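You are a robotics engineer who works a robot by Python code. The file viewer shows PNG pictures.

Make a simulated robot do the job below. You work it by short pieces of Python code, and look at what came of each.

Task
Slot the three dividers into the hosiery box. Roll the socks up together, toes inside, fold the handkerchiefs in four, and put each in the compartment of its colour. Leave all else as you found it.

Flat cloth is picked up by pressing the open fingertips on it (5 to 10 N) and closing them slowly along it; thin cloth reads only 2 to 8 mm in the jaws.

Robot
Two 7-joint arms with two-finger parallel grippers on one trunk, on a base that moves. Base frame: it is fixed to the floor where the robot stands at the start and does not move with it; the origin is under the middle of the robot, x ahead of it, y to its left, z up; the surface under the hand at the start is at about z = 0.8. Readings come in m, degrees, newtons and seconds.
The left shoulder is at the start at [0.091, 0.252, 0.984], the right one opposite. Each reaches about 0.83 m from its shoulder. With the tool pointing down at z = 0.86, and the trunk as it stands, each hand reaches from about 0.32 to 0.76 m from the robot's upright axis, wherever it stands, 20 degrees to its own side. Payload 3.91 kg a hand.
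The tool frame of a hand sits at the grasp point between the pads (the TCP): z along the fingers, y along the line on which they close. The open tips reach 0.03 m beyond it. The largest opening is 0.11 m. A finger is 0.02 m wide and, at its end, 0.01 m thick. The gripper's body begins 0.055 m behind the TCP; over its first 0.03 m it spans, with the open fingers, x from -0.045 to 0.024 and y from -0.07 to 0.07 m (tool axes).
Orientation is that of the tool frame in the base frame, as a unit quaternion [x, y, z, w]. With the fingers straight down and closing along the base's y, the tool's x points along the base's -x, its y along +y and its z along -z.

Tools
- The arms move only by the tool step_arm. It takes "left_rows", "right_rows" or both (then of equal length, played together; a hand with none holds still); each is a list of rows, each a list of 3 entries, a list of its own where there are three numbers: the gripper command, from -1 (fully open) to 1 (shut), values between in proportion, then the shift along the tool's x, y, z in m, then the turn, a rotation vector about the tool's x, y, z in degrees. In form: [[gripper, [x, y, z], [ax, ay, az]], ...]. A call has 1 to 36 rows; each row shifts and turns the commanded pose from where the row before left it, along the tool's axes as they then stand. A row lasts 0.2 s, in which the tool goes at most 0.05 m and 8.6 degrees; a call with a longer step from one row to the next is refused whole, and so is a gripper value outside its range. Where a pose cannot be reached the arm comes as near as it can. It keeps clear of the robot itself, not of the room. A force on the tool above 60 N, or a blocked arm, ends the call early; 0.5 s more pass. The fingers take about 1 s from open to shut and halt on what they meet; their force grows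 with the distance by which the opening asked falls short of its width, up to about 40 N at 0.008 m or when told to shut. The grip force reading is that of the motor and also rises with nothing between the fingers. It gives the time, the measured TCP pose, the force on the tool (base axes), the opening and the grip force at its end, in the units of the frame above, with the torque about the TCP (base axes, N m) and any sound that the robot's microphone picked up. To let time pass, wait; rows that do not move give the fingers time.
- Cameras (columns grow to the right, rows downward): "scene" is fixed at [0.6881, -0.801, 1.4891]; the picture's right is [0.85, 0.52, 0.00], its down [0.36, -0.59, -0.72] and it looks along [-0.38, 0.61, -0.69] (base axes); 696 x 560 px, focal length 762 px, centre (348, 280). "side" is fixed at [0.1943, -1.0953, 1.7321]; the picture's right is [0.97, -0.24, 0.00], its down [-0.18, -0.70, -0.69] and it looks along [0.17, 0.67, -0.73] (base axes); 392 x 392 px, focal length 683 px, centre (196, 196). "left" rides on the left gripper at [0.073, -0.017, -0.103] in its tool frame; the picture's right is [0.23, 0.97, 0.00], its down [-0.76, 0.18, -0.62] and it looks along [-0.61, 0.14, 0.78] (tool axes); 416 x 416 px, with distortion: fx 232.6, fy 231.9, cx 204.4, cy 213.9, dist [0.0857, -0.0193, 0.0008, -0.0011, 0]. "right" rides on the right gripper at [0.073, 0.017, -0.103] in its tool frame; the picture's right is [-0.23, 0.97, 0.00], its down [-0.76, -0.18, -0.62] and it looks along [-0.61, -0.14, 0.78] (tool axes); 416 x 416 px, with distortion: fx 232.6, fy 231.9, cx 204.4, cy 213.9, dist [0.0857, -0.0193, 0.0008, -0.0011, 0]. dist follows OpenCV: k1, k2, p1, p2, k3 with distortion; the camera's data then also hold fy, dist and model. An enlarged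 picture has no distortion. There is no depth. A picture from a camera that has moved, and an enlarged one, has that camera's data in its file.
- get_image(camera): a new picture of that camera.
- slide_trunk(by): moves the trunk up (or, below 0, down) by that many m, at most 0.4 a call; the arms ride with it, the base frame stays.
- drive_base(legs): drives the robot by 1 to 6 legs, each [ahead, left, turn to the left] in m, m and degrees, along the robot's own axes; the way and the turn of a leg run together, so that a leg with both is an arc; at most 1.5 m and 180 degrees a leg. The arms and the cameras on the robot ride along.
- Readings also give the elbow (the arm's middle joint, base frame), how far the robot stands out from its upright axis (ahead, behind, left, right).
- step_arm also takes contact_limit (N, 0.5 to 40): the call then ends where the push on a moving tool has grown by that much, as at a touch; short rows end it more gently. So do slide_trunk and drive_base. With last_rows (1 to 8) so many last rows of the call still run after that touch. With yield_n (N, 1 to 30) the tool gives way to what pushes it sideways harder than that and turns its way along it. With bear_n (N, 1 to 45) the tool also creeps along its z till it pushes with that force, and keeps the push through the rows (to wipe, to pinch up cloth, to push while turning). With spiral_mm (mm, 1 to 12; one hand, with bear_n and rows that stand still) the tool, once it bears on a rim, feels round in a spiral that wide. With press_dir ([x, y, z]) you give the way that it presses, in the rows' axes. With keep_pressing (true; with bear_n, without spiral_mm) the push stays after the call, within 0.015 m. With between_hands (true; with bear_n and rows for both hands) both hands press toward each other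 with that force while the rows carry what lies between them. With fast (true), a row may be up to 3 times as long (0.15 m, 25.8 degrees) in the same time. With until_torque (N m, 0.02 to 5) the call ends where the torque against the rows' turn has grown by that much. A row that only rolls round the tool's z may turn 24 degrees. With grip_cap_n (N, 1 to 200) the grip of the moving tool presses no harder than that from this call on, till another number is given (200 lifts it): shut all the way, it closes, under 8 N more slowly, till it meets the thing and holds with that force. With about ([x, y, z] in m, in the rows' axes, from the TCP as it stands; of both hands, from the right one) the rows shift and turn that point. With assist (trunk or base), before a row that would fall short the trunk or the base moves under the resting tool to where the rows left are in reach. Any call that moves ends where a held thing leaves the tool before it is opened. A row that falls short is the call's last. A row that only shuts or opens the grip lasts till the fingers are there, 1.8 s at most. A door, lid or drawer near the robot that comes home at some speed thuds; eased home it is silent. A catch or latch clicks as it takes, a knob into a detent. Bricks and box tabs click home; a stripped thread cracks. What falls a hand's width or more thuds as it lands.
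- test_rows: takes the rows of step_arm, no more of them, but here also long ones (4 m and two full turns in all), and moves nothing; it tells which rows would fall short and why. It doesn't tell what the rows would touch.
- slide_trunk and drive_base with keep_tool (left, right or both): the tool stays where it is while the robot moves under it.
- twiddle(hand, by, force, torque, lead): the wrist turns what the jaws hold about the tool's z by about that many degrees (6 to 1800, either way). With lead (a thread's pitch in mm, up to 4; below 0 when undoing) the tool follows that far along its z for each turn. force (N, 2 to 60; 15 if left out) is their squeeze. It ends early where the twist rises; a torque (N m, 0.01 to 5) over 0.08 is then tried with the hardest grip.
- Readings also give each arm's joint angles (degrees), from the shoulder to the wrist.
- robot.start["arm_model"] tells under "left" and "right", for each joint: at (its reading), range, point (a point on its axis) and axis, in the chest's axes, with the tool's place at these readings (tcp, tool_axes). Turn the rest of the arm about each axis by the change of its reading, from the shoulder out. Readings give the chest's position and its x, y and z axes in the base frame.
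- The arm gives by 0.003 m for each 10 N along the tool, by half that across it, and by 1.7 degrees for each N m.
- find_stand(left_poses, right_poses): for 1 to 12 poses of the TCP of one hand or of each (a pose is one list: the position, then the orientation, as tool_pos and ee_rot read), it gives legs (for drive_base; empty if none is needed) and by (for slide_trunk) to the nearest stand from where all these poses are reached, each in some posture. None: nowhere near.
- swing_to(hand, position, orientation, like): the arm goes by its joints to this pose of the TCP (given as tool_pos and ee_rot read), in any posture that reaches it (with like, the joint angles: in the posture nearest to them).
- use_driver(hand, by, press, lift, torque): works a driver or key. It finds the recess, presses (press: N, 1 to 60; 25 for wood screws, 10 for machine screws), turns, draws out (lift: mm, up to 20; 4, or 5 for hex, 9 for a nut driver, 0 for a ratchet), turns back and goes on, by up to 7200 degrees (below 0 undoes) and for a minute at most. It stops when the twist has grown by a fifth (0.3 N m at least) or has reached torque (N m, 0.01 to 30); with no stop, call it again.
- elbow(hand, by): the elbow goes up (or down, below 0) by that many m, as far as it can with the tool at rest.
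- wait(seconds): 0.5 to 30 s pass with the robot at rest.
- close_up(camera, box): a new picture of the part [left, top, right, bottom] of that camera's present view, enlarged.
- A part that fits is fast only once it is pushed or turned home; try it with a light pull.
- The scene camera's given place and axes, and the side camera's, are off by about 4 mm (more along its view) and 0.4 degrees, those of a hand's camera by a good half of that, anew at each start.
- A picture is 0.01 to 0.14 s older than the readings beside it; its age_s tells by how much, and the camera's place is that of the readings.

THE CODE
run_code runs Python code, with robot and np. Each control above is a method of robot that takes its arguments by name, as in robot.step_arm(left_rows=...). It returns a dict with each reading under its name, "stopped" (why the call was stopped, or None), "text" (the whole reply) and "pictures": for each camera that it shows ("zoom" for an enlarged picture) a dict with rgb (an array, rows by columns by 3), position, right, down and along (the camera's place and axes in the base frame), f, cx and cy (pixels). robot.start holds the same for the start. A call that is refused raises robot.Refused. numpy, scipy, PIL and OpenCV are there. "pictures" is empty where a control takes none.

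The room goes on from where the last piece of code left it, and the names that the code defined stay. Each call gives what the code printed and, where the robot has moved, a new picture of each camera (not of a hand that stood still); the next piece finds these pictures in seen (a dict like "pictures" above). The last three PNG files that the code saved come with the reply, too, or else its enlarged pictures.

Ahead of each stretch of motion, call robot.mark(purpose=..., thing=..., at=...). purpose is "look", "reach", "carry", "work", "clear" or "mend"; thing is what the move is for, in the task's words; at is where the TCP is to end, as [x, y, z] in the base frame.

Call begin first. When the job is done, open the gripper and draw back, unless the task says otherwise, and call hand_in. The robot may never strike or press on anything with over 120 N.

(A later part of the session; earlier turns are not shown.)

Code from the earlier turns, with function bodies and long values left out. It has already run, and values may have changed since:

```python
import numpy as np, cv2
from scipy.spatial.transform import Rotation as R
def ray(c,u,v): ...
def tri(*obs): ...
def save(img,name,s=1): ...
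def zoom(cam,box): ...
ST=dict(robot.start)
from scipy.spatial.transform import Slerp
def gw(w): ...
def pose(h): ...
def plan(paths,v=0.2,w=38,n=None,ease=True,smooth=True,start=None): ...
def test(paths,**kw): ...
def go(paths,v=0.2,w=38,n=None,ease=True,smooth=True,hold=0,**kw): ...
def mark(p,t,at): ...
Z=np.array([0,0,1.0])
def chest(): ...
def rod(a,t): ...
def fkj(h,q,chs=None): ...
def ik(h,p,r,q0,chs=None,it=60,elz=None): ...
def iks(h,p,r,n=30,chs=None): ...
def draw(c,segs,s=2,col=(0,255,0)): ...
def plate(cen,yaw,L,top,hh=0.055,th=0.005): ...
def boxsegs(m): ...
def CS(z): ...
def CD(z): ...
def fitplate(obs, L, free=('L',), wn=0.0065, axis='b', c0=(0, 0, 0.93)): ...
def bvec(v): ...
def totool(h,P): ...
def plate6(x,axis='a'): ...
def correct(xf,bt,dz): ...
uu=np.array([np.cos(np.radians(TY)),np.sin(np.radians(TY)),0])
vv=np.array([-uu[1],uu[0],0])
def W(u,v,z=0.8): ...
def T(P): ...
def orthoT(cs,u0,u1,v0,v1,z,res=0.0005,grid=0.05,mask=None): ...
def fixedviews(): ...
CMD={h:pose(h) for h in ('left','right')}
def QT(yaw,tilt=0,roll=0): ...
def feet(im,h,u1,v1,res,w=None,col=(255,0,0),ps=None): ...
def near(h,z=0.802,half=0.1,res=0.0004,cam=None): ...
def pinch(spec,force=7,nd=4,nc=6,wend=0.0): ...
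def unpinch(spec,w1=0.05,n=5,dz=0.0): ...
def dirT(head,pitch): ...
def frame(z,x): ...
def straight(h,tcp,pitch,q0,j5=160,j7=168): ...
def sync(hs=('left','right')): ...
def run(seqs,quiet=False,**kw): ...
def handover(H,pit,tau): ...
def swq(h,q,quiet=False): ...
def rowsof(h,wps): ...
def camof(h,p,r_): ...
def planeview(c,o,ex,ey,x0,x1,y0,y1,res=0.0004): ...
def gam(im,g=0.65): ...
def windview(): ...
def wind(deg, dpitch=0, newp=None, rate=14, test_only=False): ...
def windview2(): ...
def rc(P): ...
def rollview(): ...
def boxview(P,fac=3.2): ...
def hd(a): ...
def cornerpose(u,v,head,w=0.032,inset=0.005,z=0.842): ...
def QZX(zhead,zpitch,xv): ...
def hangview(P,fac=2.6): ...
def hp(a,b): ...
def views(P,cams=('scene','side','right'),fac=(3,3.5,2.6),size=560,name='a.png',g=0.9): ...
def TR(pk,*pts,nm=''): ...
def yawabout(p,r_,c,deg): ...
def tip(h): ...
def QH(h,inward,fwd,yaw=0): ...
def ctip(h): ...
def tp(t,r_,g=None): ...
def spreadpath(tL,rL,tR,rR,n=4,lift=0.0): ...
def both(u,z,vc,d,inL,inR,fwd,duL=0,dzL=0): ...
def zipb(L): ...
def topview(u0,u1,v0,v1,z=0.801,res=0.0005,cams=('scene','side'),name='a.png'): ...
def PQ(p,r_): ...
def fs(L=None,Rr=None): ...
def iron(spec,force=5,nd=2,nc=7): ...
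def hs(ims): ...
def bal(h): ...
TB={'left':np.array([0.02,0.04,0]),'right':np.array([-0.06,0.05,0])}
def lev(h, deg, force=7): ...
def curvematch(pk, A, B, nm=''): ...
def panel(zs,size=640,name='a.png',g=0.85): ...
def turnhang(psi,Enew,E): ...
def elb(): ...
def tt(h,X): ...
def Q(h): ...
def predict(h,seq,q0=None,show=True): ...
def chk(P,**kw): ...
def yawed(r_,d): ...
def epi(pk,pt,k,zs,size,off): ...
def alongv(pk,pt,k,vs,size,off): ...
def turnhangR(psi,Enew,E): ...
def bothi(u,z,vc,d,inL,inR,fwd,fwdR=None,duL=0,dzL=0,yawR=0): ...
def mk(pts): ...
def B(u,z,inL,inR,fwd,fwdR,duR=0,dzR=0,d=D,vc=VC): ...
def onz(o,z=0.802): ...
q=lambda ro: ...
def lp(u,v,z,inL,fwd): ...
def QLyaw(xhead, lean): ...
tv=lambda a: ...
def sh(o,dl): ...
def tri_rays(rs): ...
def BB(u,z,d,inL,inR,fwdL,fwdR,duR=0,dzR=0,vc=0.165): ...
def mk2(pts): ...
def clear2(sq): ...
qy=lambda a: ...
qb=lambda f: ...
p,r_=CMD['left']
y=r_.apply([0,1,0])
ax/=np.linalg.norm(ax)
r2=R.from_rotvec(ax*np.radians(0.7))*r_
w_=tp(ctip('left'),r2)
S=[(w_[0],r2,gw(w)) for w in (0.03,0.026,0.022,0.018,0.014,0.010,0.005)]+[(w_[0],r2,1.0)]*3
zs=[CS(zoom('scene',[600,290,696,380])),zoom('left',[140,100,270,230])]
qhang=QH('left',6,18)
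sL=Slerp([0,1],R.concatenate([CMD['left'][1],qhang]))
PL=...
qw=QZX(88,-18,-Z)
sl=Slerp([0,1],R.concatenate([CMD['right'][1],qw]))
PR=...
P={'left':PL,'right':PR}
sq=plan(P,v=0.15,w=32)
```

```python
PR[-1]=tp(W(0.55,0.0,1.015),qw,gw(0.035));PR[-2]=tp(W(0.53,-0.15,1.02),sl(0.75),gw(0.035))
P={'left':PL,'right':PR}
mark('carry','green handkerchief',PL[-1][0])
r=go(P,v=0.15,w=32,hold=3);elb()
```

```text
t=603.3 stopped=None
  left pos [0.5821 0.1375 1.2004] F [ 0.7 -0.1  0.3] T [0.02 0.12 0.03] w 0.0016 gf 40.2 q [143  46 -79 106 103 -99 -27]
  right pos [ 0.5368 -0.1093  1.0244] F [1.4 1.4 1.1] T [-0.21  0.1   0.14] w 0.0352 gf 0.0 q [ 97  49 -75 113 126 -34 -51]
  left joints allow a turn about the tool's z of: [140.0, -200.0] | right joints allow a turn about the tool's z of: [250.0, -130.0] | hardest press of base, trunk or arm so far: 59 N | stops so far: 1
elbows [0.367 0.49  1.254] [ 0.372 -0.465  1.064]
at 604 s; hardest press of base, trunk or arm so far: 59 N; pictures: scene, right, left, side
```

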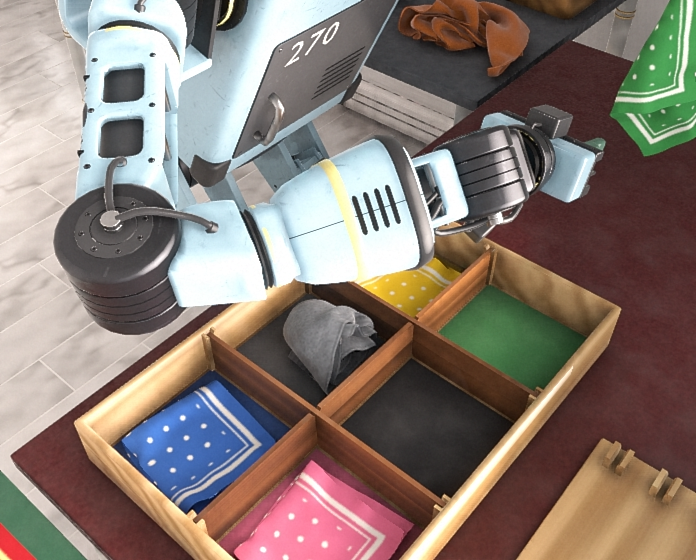

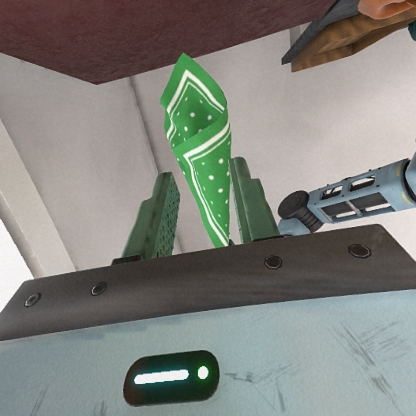

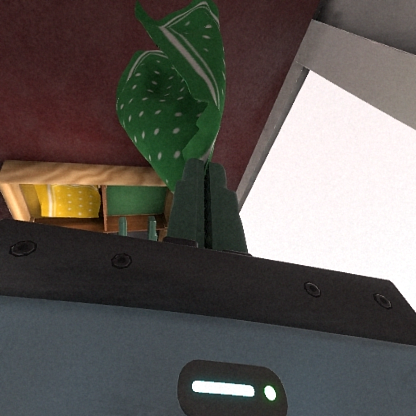

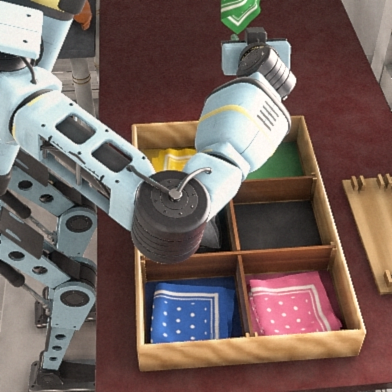

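```python
zs=[CS(zoom('scene',[576,0,696,230])),zoom('right',[110,20,310,260]),zoom('left',[100,0,330,230])]
pk=panel(zs,600,'a.png')
```

```text
at 606 s; hardest press of base, trunk or arm so far: 59 N; pictures: a.png
```

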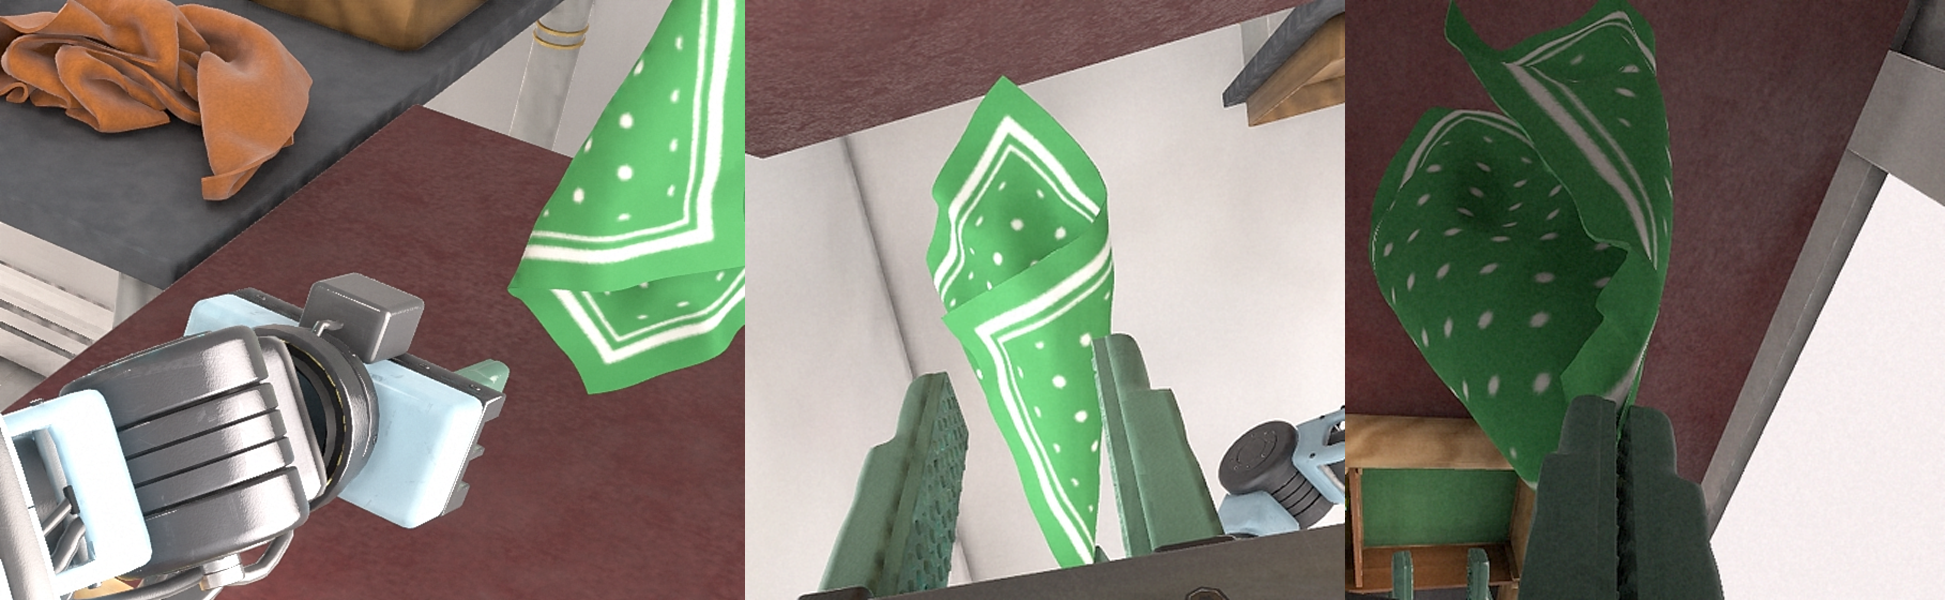

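```python
zs=[CS(zoom('scene',[596,20,696,160])),zoom('right',[150,90,250,220])]
pk=panel(zs,850,'a.png')
```

```text
at 607 s; hardest press of base, trunk or arm so far: 59 N; pictures: a.png
```

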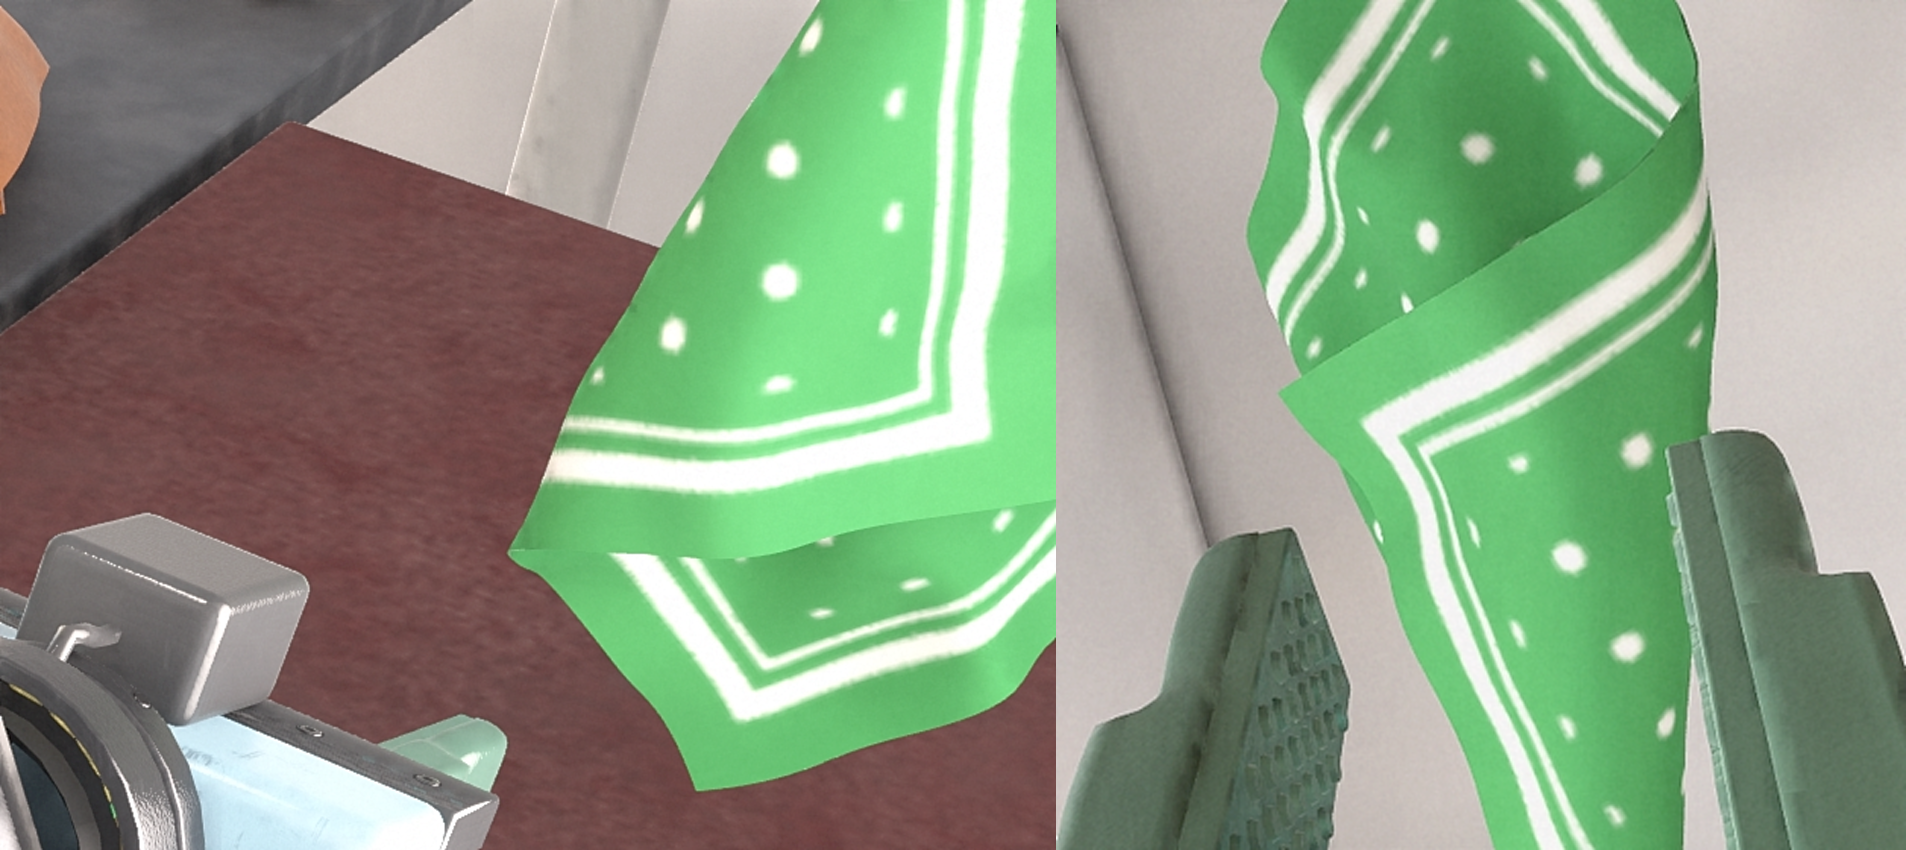

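```python
pts=[]
for nm,a,b in [('outer stripe',(990,434),(1361,421)),('inner stripe',(932,400),(1418,447)),('d1',(888,323),(1472,533)),('d2',(893,216),(1518,633)),('d3',(895,102),(1567,726)),('e1',(777,383),(1519,463)),('D1',(779,281),(1569,557)),('D2',(782,161),(1628,646)),('D3',(673,333),(1636,450)),('e2',(598,375),(1695,336)),('bottom stripe',(742,724),None)]:
    if b is None: continue
    X,e=tri(pk(*a),pk(*b));pts.append(X);print(nm,np.round(T(X),4),e)
Pm=np.array(pts[:8]);c_=Pm.mean(0);n_=np.linalg.svd(Pm-c_)[2][2];print('normal',np.round([n_@uu,n_@vv,n_[2]],2))
def onplane(o):
    p,d=ray(*o);return p+d*((c_-p)@n_)/(d@n_)
Bc=onplane(pk(1279,393));print('B',T(Bc),np.linalg.norm(Bc-tip('left')))
for a in [(1335,458),(1385,560),(1430,690),(1490,845),(1400,320),(1520,245)]: print(T(onplane(pk(*a))))
print(T(tip('left')))
```

```text
outer stripe [0.5958 0.177  1.014 ] [0.0021, 0.0021]
inner stripe [0.5845 0.1704 1.0206] [0.0015, 0.0015]
d1 [0.5754 0.159  1.0384] [0.002, 0.002]
d2 [0.5707 0.1571 1.0598] [0.002, 0.002]
d3 [0.5649 0.1564 1.0811] [0.0021, 0.0021]
e1 [0.5617 0.1481 1.0254] [0.0018, 0.0018]
D1 [0.5563 0.1485 1.045 ] [0.0019, 0.0019]
D2 [0.549  0.1525 1.0657] [0.0019, 0.0019]
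D3 [0.5395 0.1487 1.0278] [0.0019, 0.0019]
e2 [0.5251 0.1555 1.0104] [0.0018, 0.0018]
normal [-0.59  0.8  -0.07]
B [0.6163 0.1895 1.0042] 0.17832251931391382
[0.6065 0.1836 1.0196]
[0.601  0.1815 1.0429]
[0.5988 0.1824 1.0738]
[0.5941 0.1823 1.113 ]
[0.5819 0.1634 0.9947]
[0.5538 0.1421 0.9866]
[0.564  0.22   1.1719]
at 607 s; hardest press of base, trunk or arm so far: 59 N; pictures: none, as the robot has not moved
```

```python
tl=tip('left');psi=-100;newtip=W(0.575,0.22,1.165)
def yawpath(psi,newtip,n=3,relax=0.0):
    out=[];r0=CMD['left'][1]
    for i in range(1,n+1):
        a=i/n;M_=R.from_euler('z',psi*a,degrees=True);rq=M_*r0
        z_=rq.apply([0,0,1]);z_=z_*(1-relax*a)+relax*a*dirT(-80,-68);rq=frame(z_,rq.apply([1,0,0]))
        out.append(tp(tl+(newtip-tl)*a,rq,1))
    return out
M=R.from_euler('z',psi,degrees=True)
C1=newtip+M.apply(Bc-tl);print(T(C1))
zR=dirT(106,-16);qr=frame(zR,-Z)
G=C1+0.016*Z+0.022*zR
for relax in (0,0.5):
    PLy=yawpath(psi,newtip,3,relax)
    p0,r0=CMD['right'];sR=Slerp([0,1],R.concatenate([r0,qr]));t0=ctip('right');t1=G-0.095*zR
    PRy=[tp(t0+(t1-t0)*a,sR(a),gw(0.035)) for a in (0.2,0.55,1.0)]
    P={'left':PLy,'right':PRy};print(relax,chk(P,v=0.08,w=30))
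print(chk({'right':[PRy[-1],tp(G,qr)]}))
```

```text
[0.5358 0.1738 0.9973]
left min elbow z 1.214 end elbow [0.41  0.457 1.214] end q [ 130.   38.  -69.   82.  117. -113. -135.] max err 0.0001 min|j6| 97
right min elbow z 1.050 end elbow [ 0.443 -0.35   1.05 ] end q [ 99.  26. -72.  91. 134. -51. -63.] max err 0.0002 min|j6| 35
every row is in reach
0 True
left min elbow z 1.209 end elbow [0.397 0.475 1.209] end q [ 130.   42.  -68.   88.  115. -107. -133.] max err 0.0002 min|j6| 97
right min elbow z 1.050 end elbow [ 0.443 -0.35   1.05 ] end q [ 99.  26. -72.  91. 134. -51. -63.] max err 0.0002 min|j6| 35
every row is in reach
0.5 True
right min elbow z 1.040 end elbow [ 0.458 -0.287  1.04 ] end q [ 98.  15. -77.  88. 129. -42. -60.] max err 0.0002 min|j6| 36
every row is in reach
True
at 607 s; hardest press of base, trunk or arm so far: 59 N; pictures: scene, side
```

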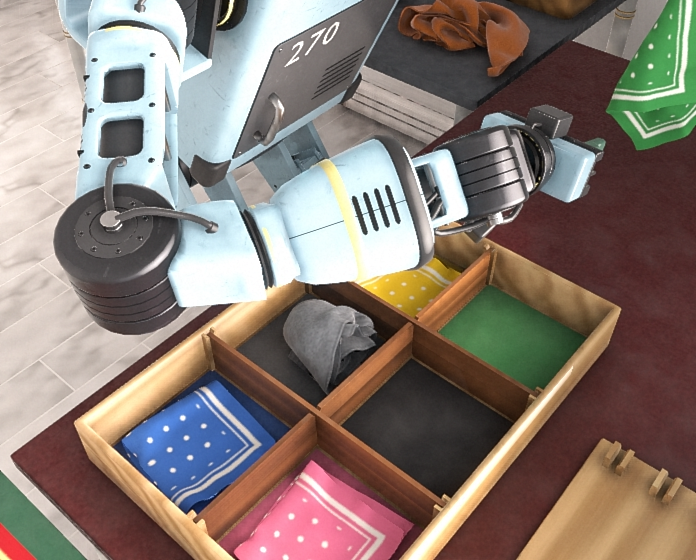

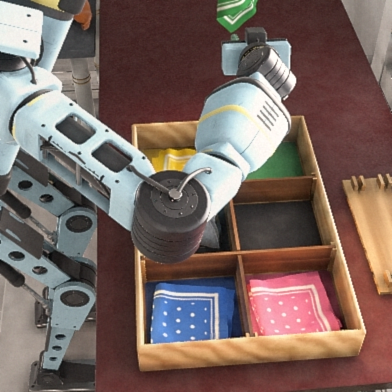

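```python
newtip=W(0.575,0.22,1.175);C1=newtip+M.apply(Bc-tl);G=C1+0.016*Z+0.022*zR;t1=G-0.1*zR
PLy=yawpath(psi,newtip,3,0.5);PRy=[tp(t0+(t1-t0)*a,sR(a),gw(0.035)) for a in (0.2,0.55,1.0)]
P={'left':PLy,'right':PRy}
if chk(P,v=0.08,w=30):
    mark('reach','green handkerchief',G-0.03*zR)
    r=go(P,v=0.08,w=30,hold=3);elb()
```

```text
left min elbow z 1.214 end elbow [0.399 0.472 1.214] end q [ 131.   42.  -67.   87.  115. -108. -133.] max err 0.0002 min|j6| 97
right min elbow z 1.055 end elbow [ 0.443 -0.353  1.056] end q [100.  26. -72.  91. 134. -52. -62.] max err 0.0002 min|j6| 35
every row is in reach
t=611.5 stopped=None
  left pos [0.6036 0.1414 1.2028] F [0.9 0.1 0.3] T [0.01 0.13 0.01] w 0.0016 gf 40.0 q [ 134   42  -72   87  118 -106 -134]
  right pos [ 0.5677 -0.0104  1.0543] F [1.3 1.3 1.5] T [-0.24  0.03  0.18] w 0.0352 gf 0.1 q [ 99  26 -71  91 134 -52 -61]
  left joints allow a turn about the tool's z of: [40.0, -320.0] | right joints allow a turn about the tool's z of: [250.0, -120.0] | hardest press of base, trunk or arm so far: 59 N | stops so far: 1
elbows [0.394 0.474 1.224] [ 0.444 -0.353  1.054]
at 612 s; hardest press of base, trunk or arm so far: 59 N; pictures: scene, right, left, side
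```

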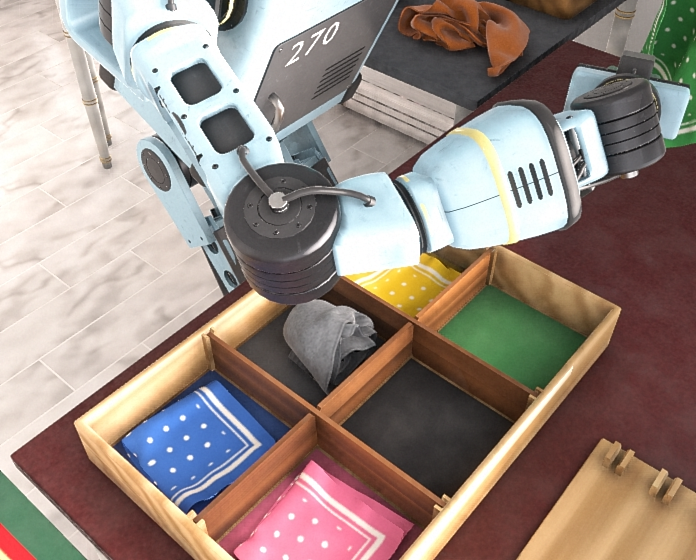

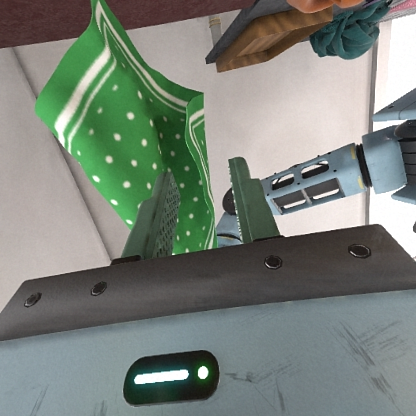

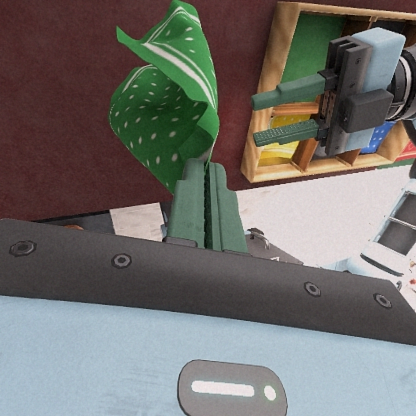

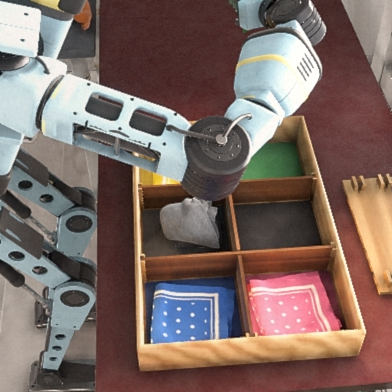

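```python
import time;time.sleep(1.5)
zs=[CS(zoom('scene',[576,0,696,150])),zoom('right',[120,40,300,220]),zoom('left',[60,0,330,230])]
pk=panel(zs,600,'a.png')
```

```text
at 612 s; hardest press of base, trunk or arm so far: 59 N; pictures: a.png
```

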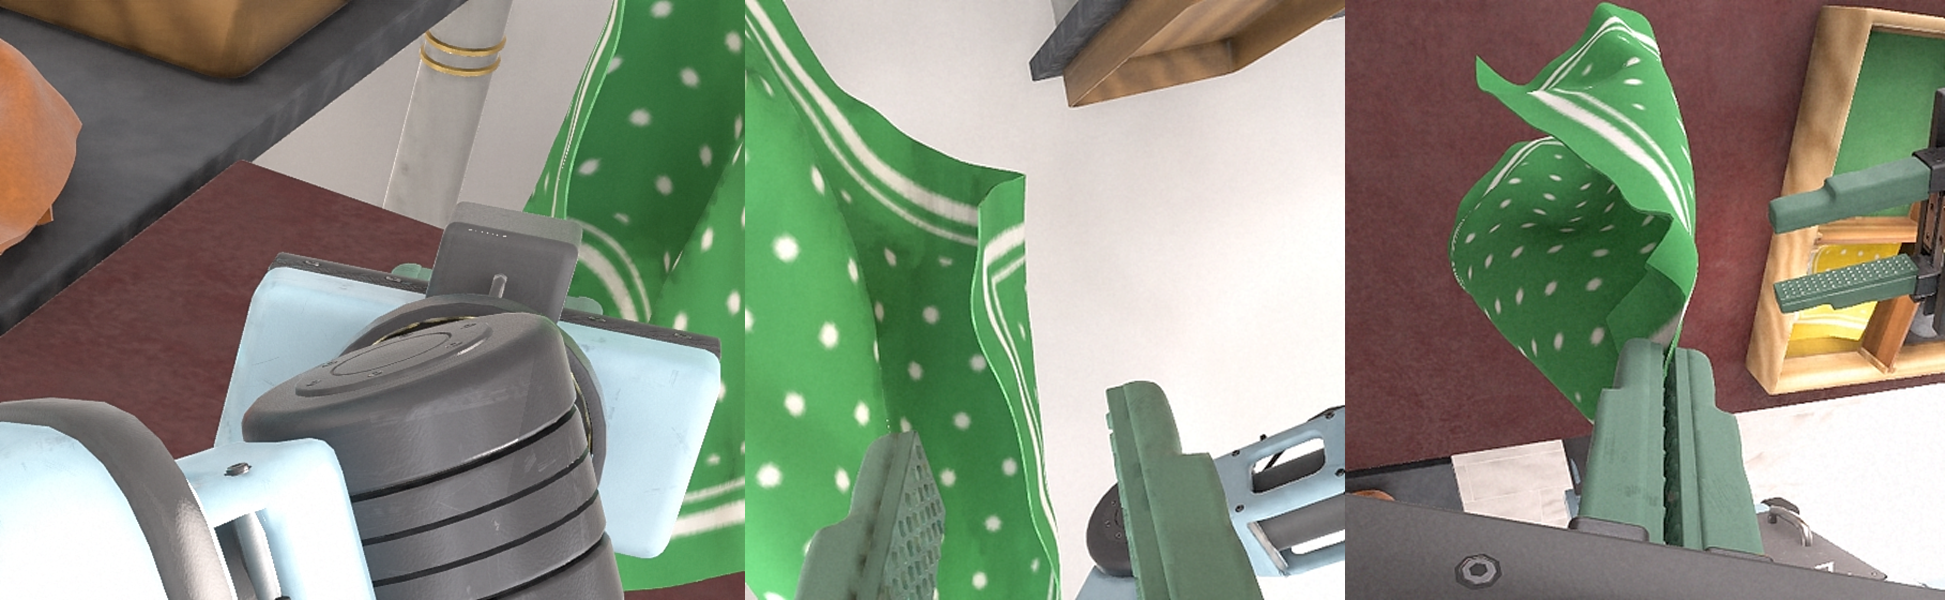

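```python
RG1=zoom('right',[160,70,240,170]);pk1=panel([RG1],800,'a.png')
p,d=ray(*pk(980,205))
for s in np.arange(0.17,0.30,0.02): X=p+s*d;print(np.round(T(X),3),np.linalg.norm(X-tip('left')).round(3),tt('right',X))
print(tt('right',C1))
```

```text
[0.548 0.122 1.001] 0.201 [0.0378 0.0001 0.0623]
[0.545 0.142 1.   ] 0.194 [ 0.0336 -0.002   0.0817]
[0.541 0.162 0.999] 0.188 [ 0.0293 -0.0041  0.1012]
[0.538 0.181 0.997] 0.185 [ 0.0251 -0.0062  0.1206]
[0.534 0.201 0.996] 0.184 [ 0.0208 -0.0083  0.14  ]
[0.531 0.22  0.995] 0.185 [ 0.0166 -0.0104  0.1595]
[0.527 0.24  0.994] 0.188 [ 0.0123 -0.0125  0.1789]
[ 0.0175 -0.0022  0.1117]
at 612 s; hardest press of base, trunk or arm so far: 59 N; pictures: a.png
```

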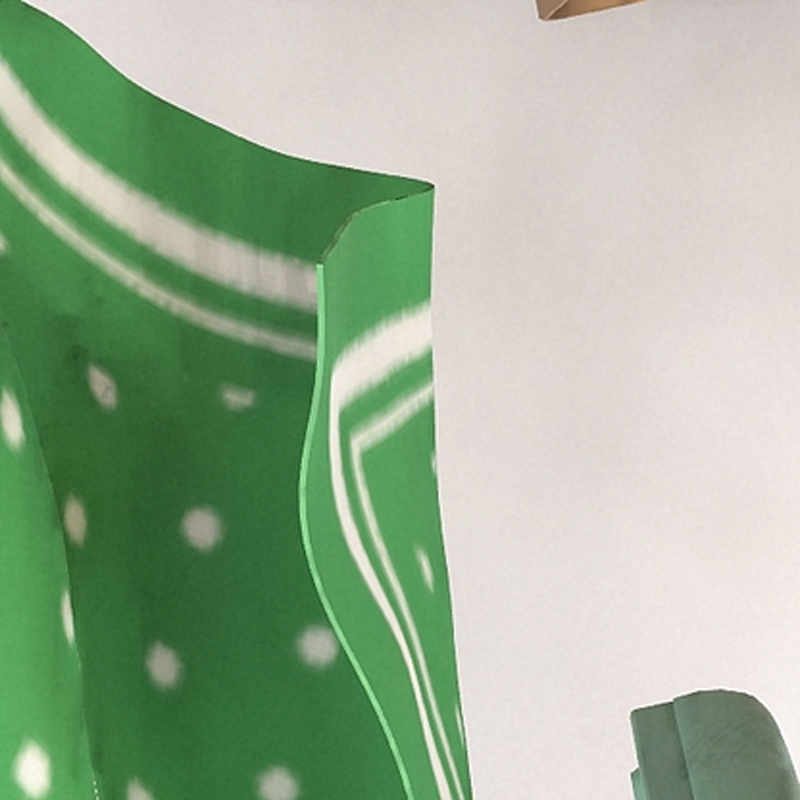

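```python
pr,rr=pose('right')
t_=pr+rr.apply([0.013,-0.002,0.072])
r=go({'right':[tp(t_,qr,gw(0.035))]},v=0.07,hold=1)
RG2=zoom('right',[160,90,240,190]);pk=panel([RG1,RG2],800,'a.png')
```

```text
t=614.1 stopped=None
  right pos [0.5617 0.0273 1.0313] F [1.2 1.2 1.5] T [-0.24  0.03  0.16] w 0.0352 gf 0.1 q [ 98  22 -74  91 132 -48 -61]
  right joints allow a turn about the tool's z of: [250.0, -120.0] | hardest press of base, trunk or arm so far: 59 N | stops so far: 1
at 614 s; hardest press of base, trunk or arm so far: 59 N; pictures: scene, right, side, a.png
```

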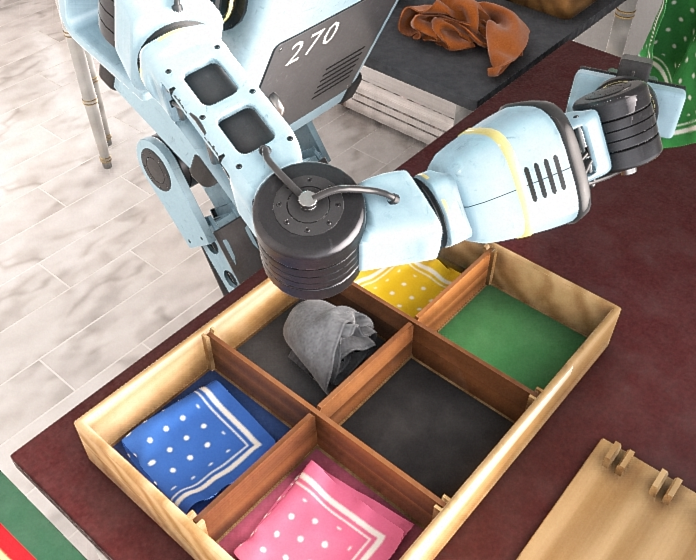

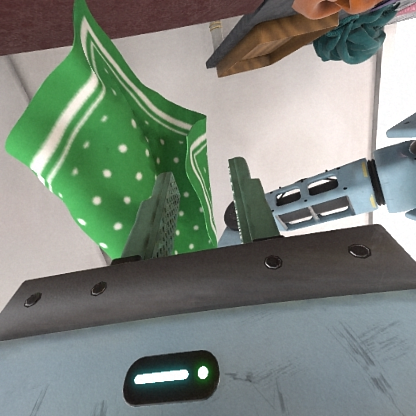

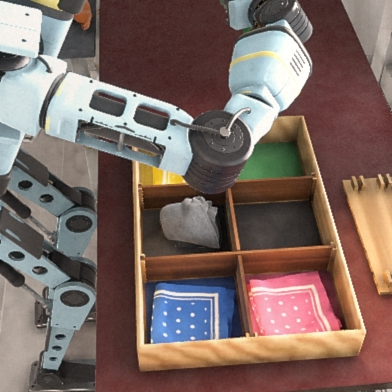

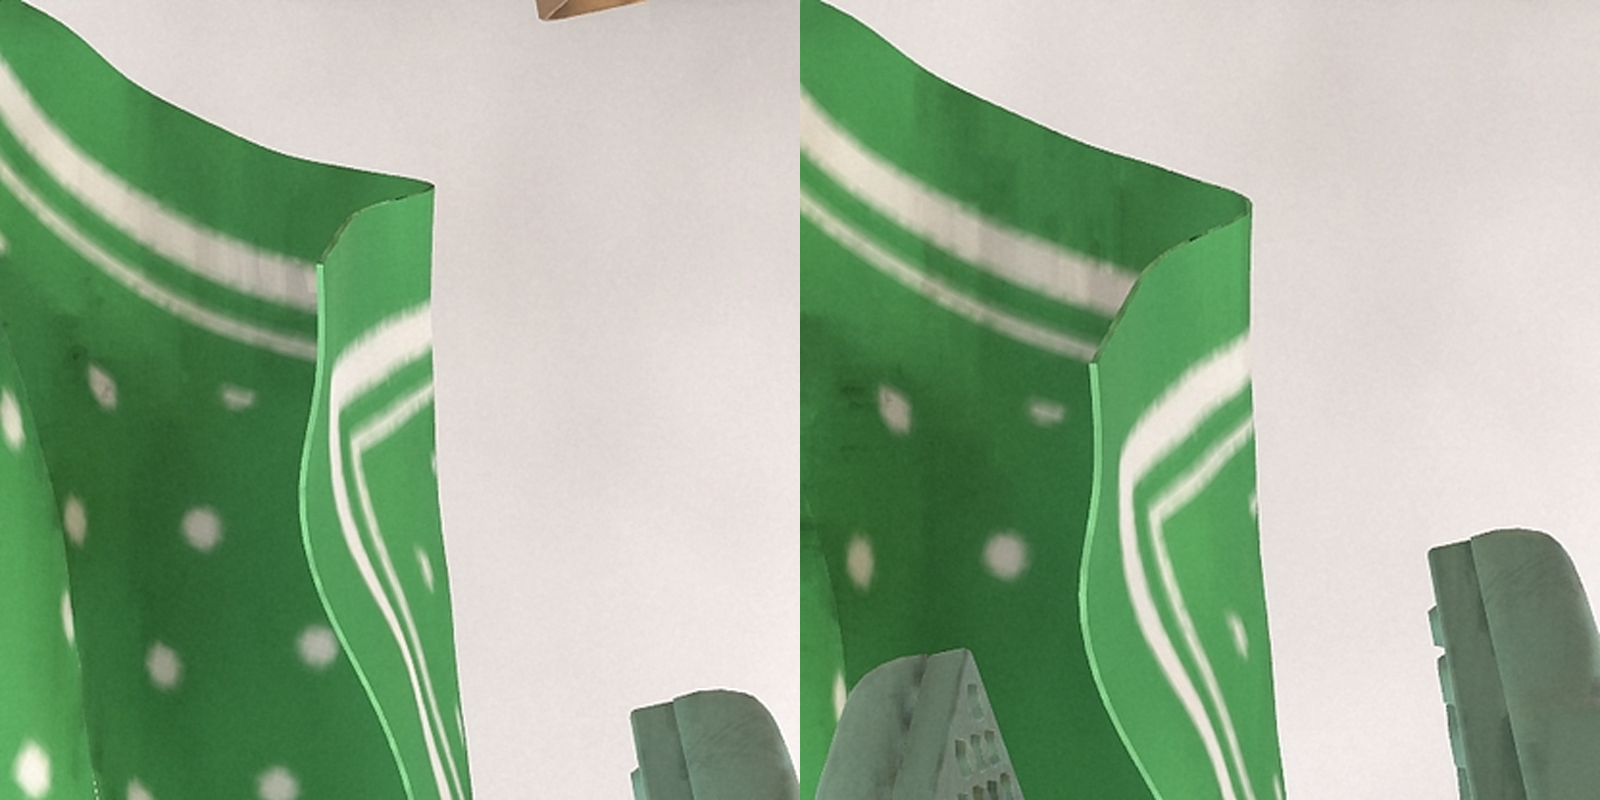

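```python
for nm,a,b in [('corner',(320,264),(1093,363)),('outer stripe',(333,372),(1121,462)),('inner stripe',(352,440),(1149,512)),('dot',(424,570),(1238,635)),('fold',(433,187),(1251,204)),('back dot',(201,528),(1005,555)),('back dot2',(238,398),(1047,412))]:
    X,e=tri(pk(*a),pk(*b));print(nm,tt('right',X),e)
```

```text
corner [ 0.0157 -0.0074  0.0669] [0.0014, 0.0014]
outer stripe [ 0.0013 -0.0099  0.0798] [0.0009, 0.0009]
inner stripe [-0.0122 -0.0116  0.0983] [0.0006, 0.0006]
dot [-0.0345 -0.0071  0.1085] [0.0, 0.0]
fold [0.0022 0.0029 0.1537] [0.0003, 0.0003]
back dot [-0.0377 -0.0436  0.1548] [0.0008, 0.0008]
back dot2 [-0.0241 -0.0345  0.1704] [0.001, 0.001]
at 614 s; hardest press of base, trunk or arm so far: 59 N; pictures: none, as the robot has not moved
```

```python
pr,rr=pose('right')
t_=pr+rr.apply([0.001,-0.007,0.082])
r=go({'right':[tp(pr+rr.apply([0.001,-0.005,0.05]),qr,gw(0.033)),tp(t_,qr,gw(0.03))]},v=0.05,hold=1)
RG3=zoom('right',[155,115,255,215]);pk=panel([RG2,RG3],800,'a.png')
save(gam(cv2.resize(zoom('left',[130,20,330,220])['rgb'],(700,700),interpolation=cv2.INTER_CUBIC),0.8),'b.png')
```

```text
t=616.3 stopped=None
  right pos [0.5589 0.0783 1.0171] F [1.2 1.3 1.6] T [-0.26  0.03  0.18] w 0.0293 gf 0.1 q [ 98  15 -76  87 129 -44 -60]
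  right joints allow a turn about the tool's z of: [250.0, -120.0] | hardest press of base, trunk or arm so far: 59 N | stops so far: 1
at 616 s; hardest press of base, trunk or arm so far: 59 N; pictures: scene, right, side, a.png, b.png
```

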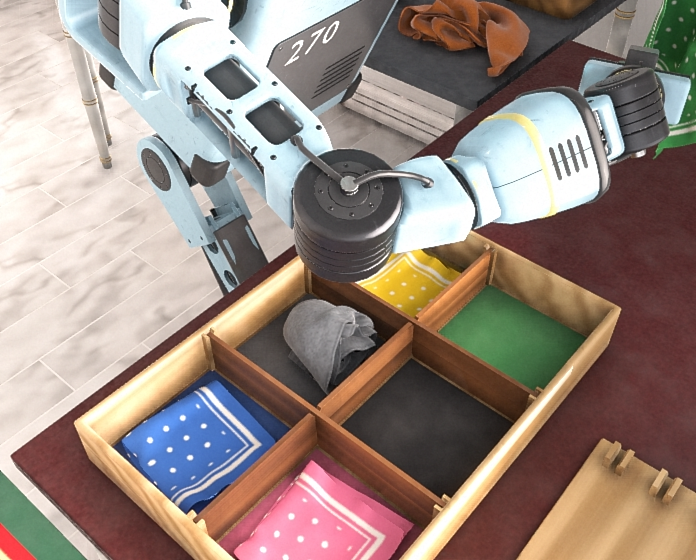

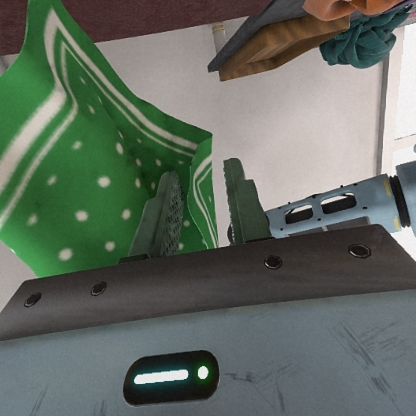

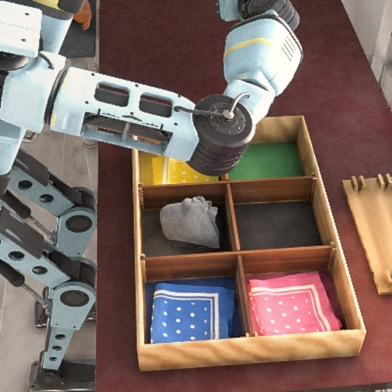

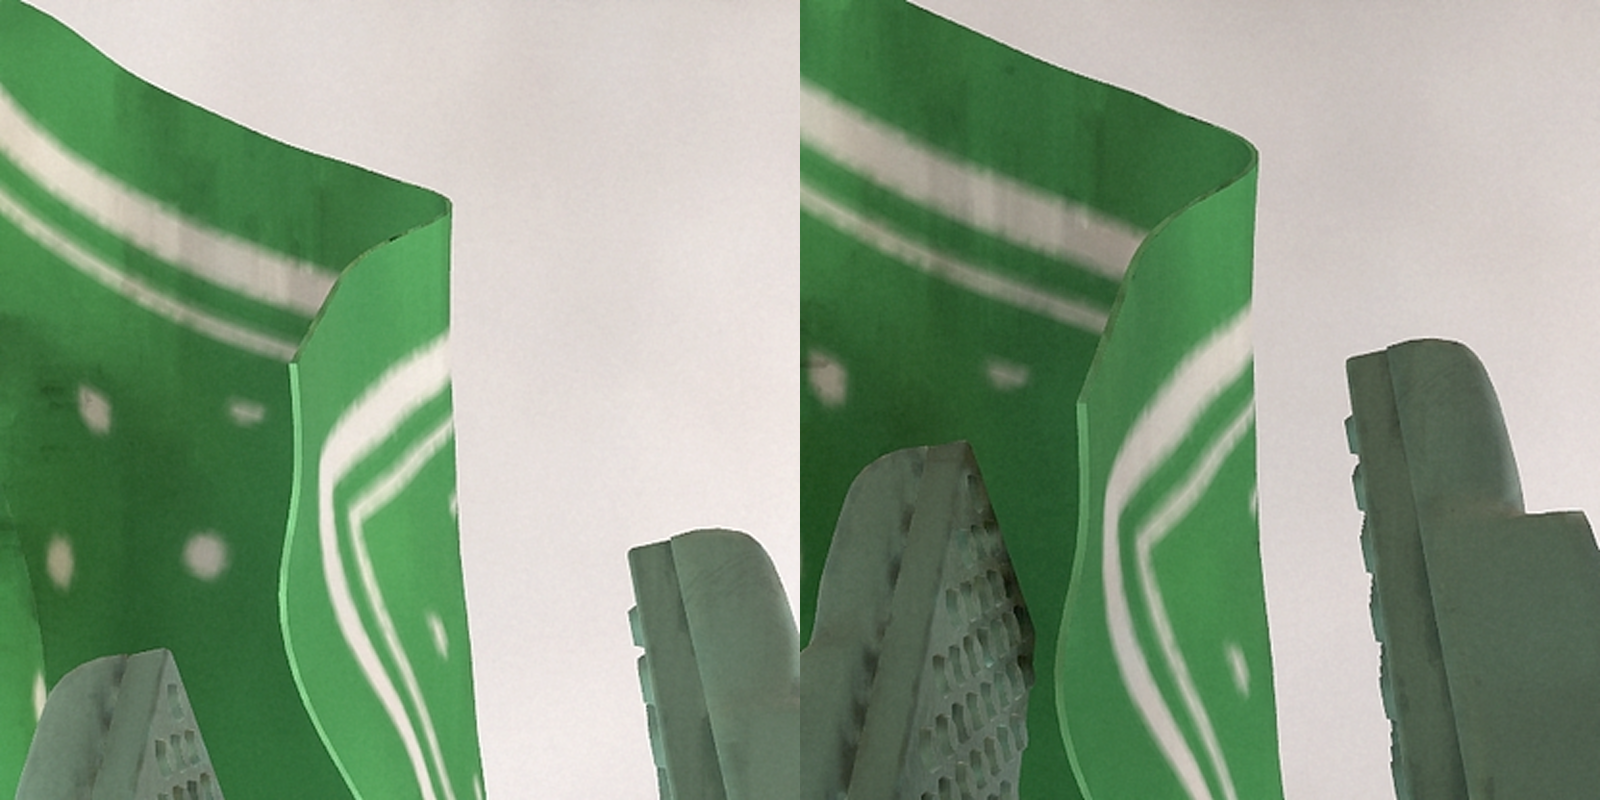

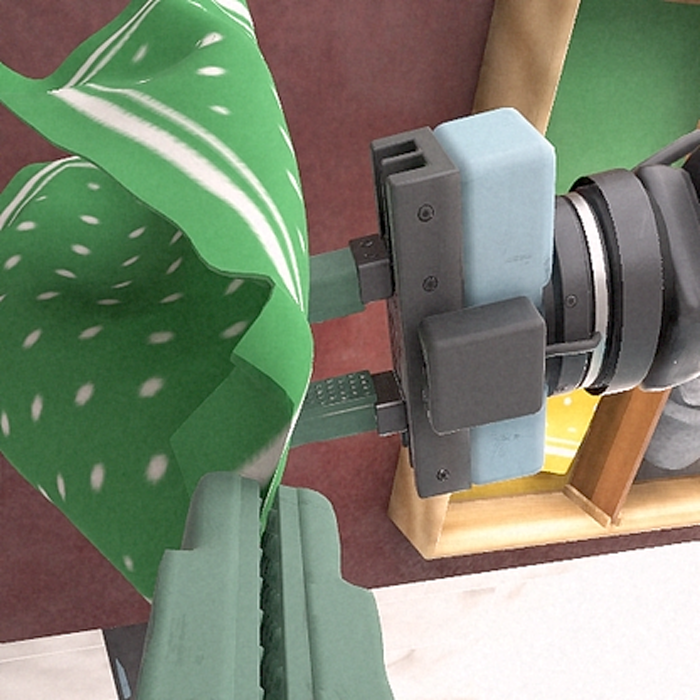

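```python
for nm,a,b in [('corner',(293,363),(1081,403)),('outer stripe',(321,462),(1107,498)),('inner stripe',(349,512),(1135,538)),('dot',(438,635),(1238,668)),('fold',(451,204),(1258,156)),('back dot2',(247,412),(1007,376))]:
    X,e=tri(pk(*a),pk(*b));print(nm,tt('right',X),e)
```

```text
corner [ 0.012  -0.0059  0.0263] [0.0006, 0.0006]
outer stripe [-0.0036 -0.0082  0.0397] [0.0003, 0.0003]
inner stripe [-0.0153 -0.0088  0.0523] [0.0002, 0.0002]
dot [-0.0359 -0.0031  0.0574] [0.0001, 0.0001]
fold [0.0055 0.0085 0.0873] [0.0002, 0.0002]
back dot2 [-0.0214 -0.0277  0.1079] [0.0001, 0.0001]
at 616 s; hardest press of base, trunk or arm so far: 59 N; pictures: none, as the robot has not moved
```

```python
p,r_=CMD['right'];d1=r_.apply([-0.002,-0.003,0.008]);d2=r_.apply([-0.003,-0.0055,0.016]);d3=r_.apply([-0.003,-0.006,0.019])
r=run({'right':[(p+d1,r_,gw(0.028)),(p+d2,r_,gw(0.028)),(p+d3,r_,gw(0.026)),(p+d3*1.02,r_,gw(0.014)),(p+d3,r_,1.0),(p+d3,r_,1.0),(p+d3,r_,1.0)]})
RG4=zoom('right',[145,105,265,225]);pk=panel([RG3,RG4],800,'a.png')
print(T(tip('left')),T(tip('right')),np.linalg.norm(tip('left')-tip('right')))
```

```text
t=618.3 stopped=None
  right pos [0.5626 0.0988 1.015 ] F [1.2 1.2 1.8] T [-0.27  0.03  0.16] w 0.0018 gf 39.7 q [ 98  12 -76  84 128 -44 -60]
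  right joints allow a turn about the tool's z of: [250.0, -120.0] | hardest press of base, trunk or arm so far: 59 N | stops so far: 1
[0.5742 0.2203 1.1744] [0.5333 0.2095 1.0067] 0.17292901510626799
at 618 s; hardest press of base, trunk or arm so far: 59 N; pictures: scene, right, side, a.png
```

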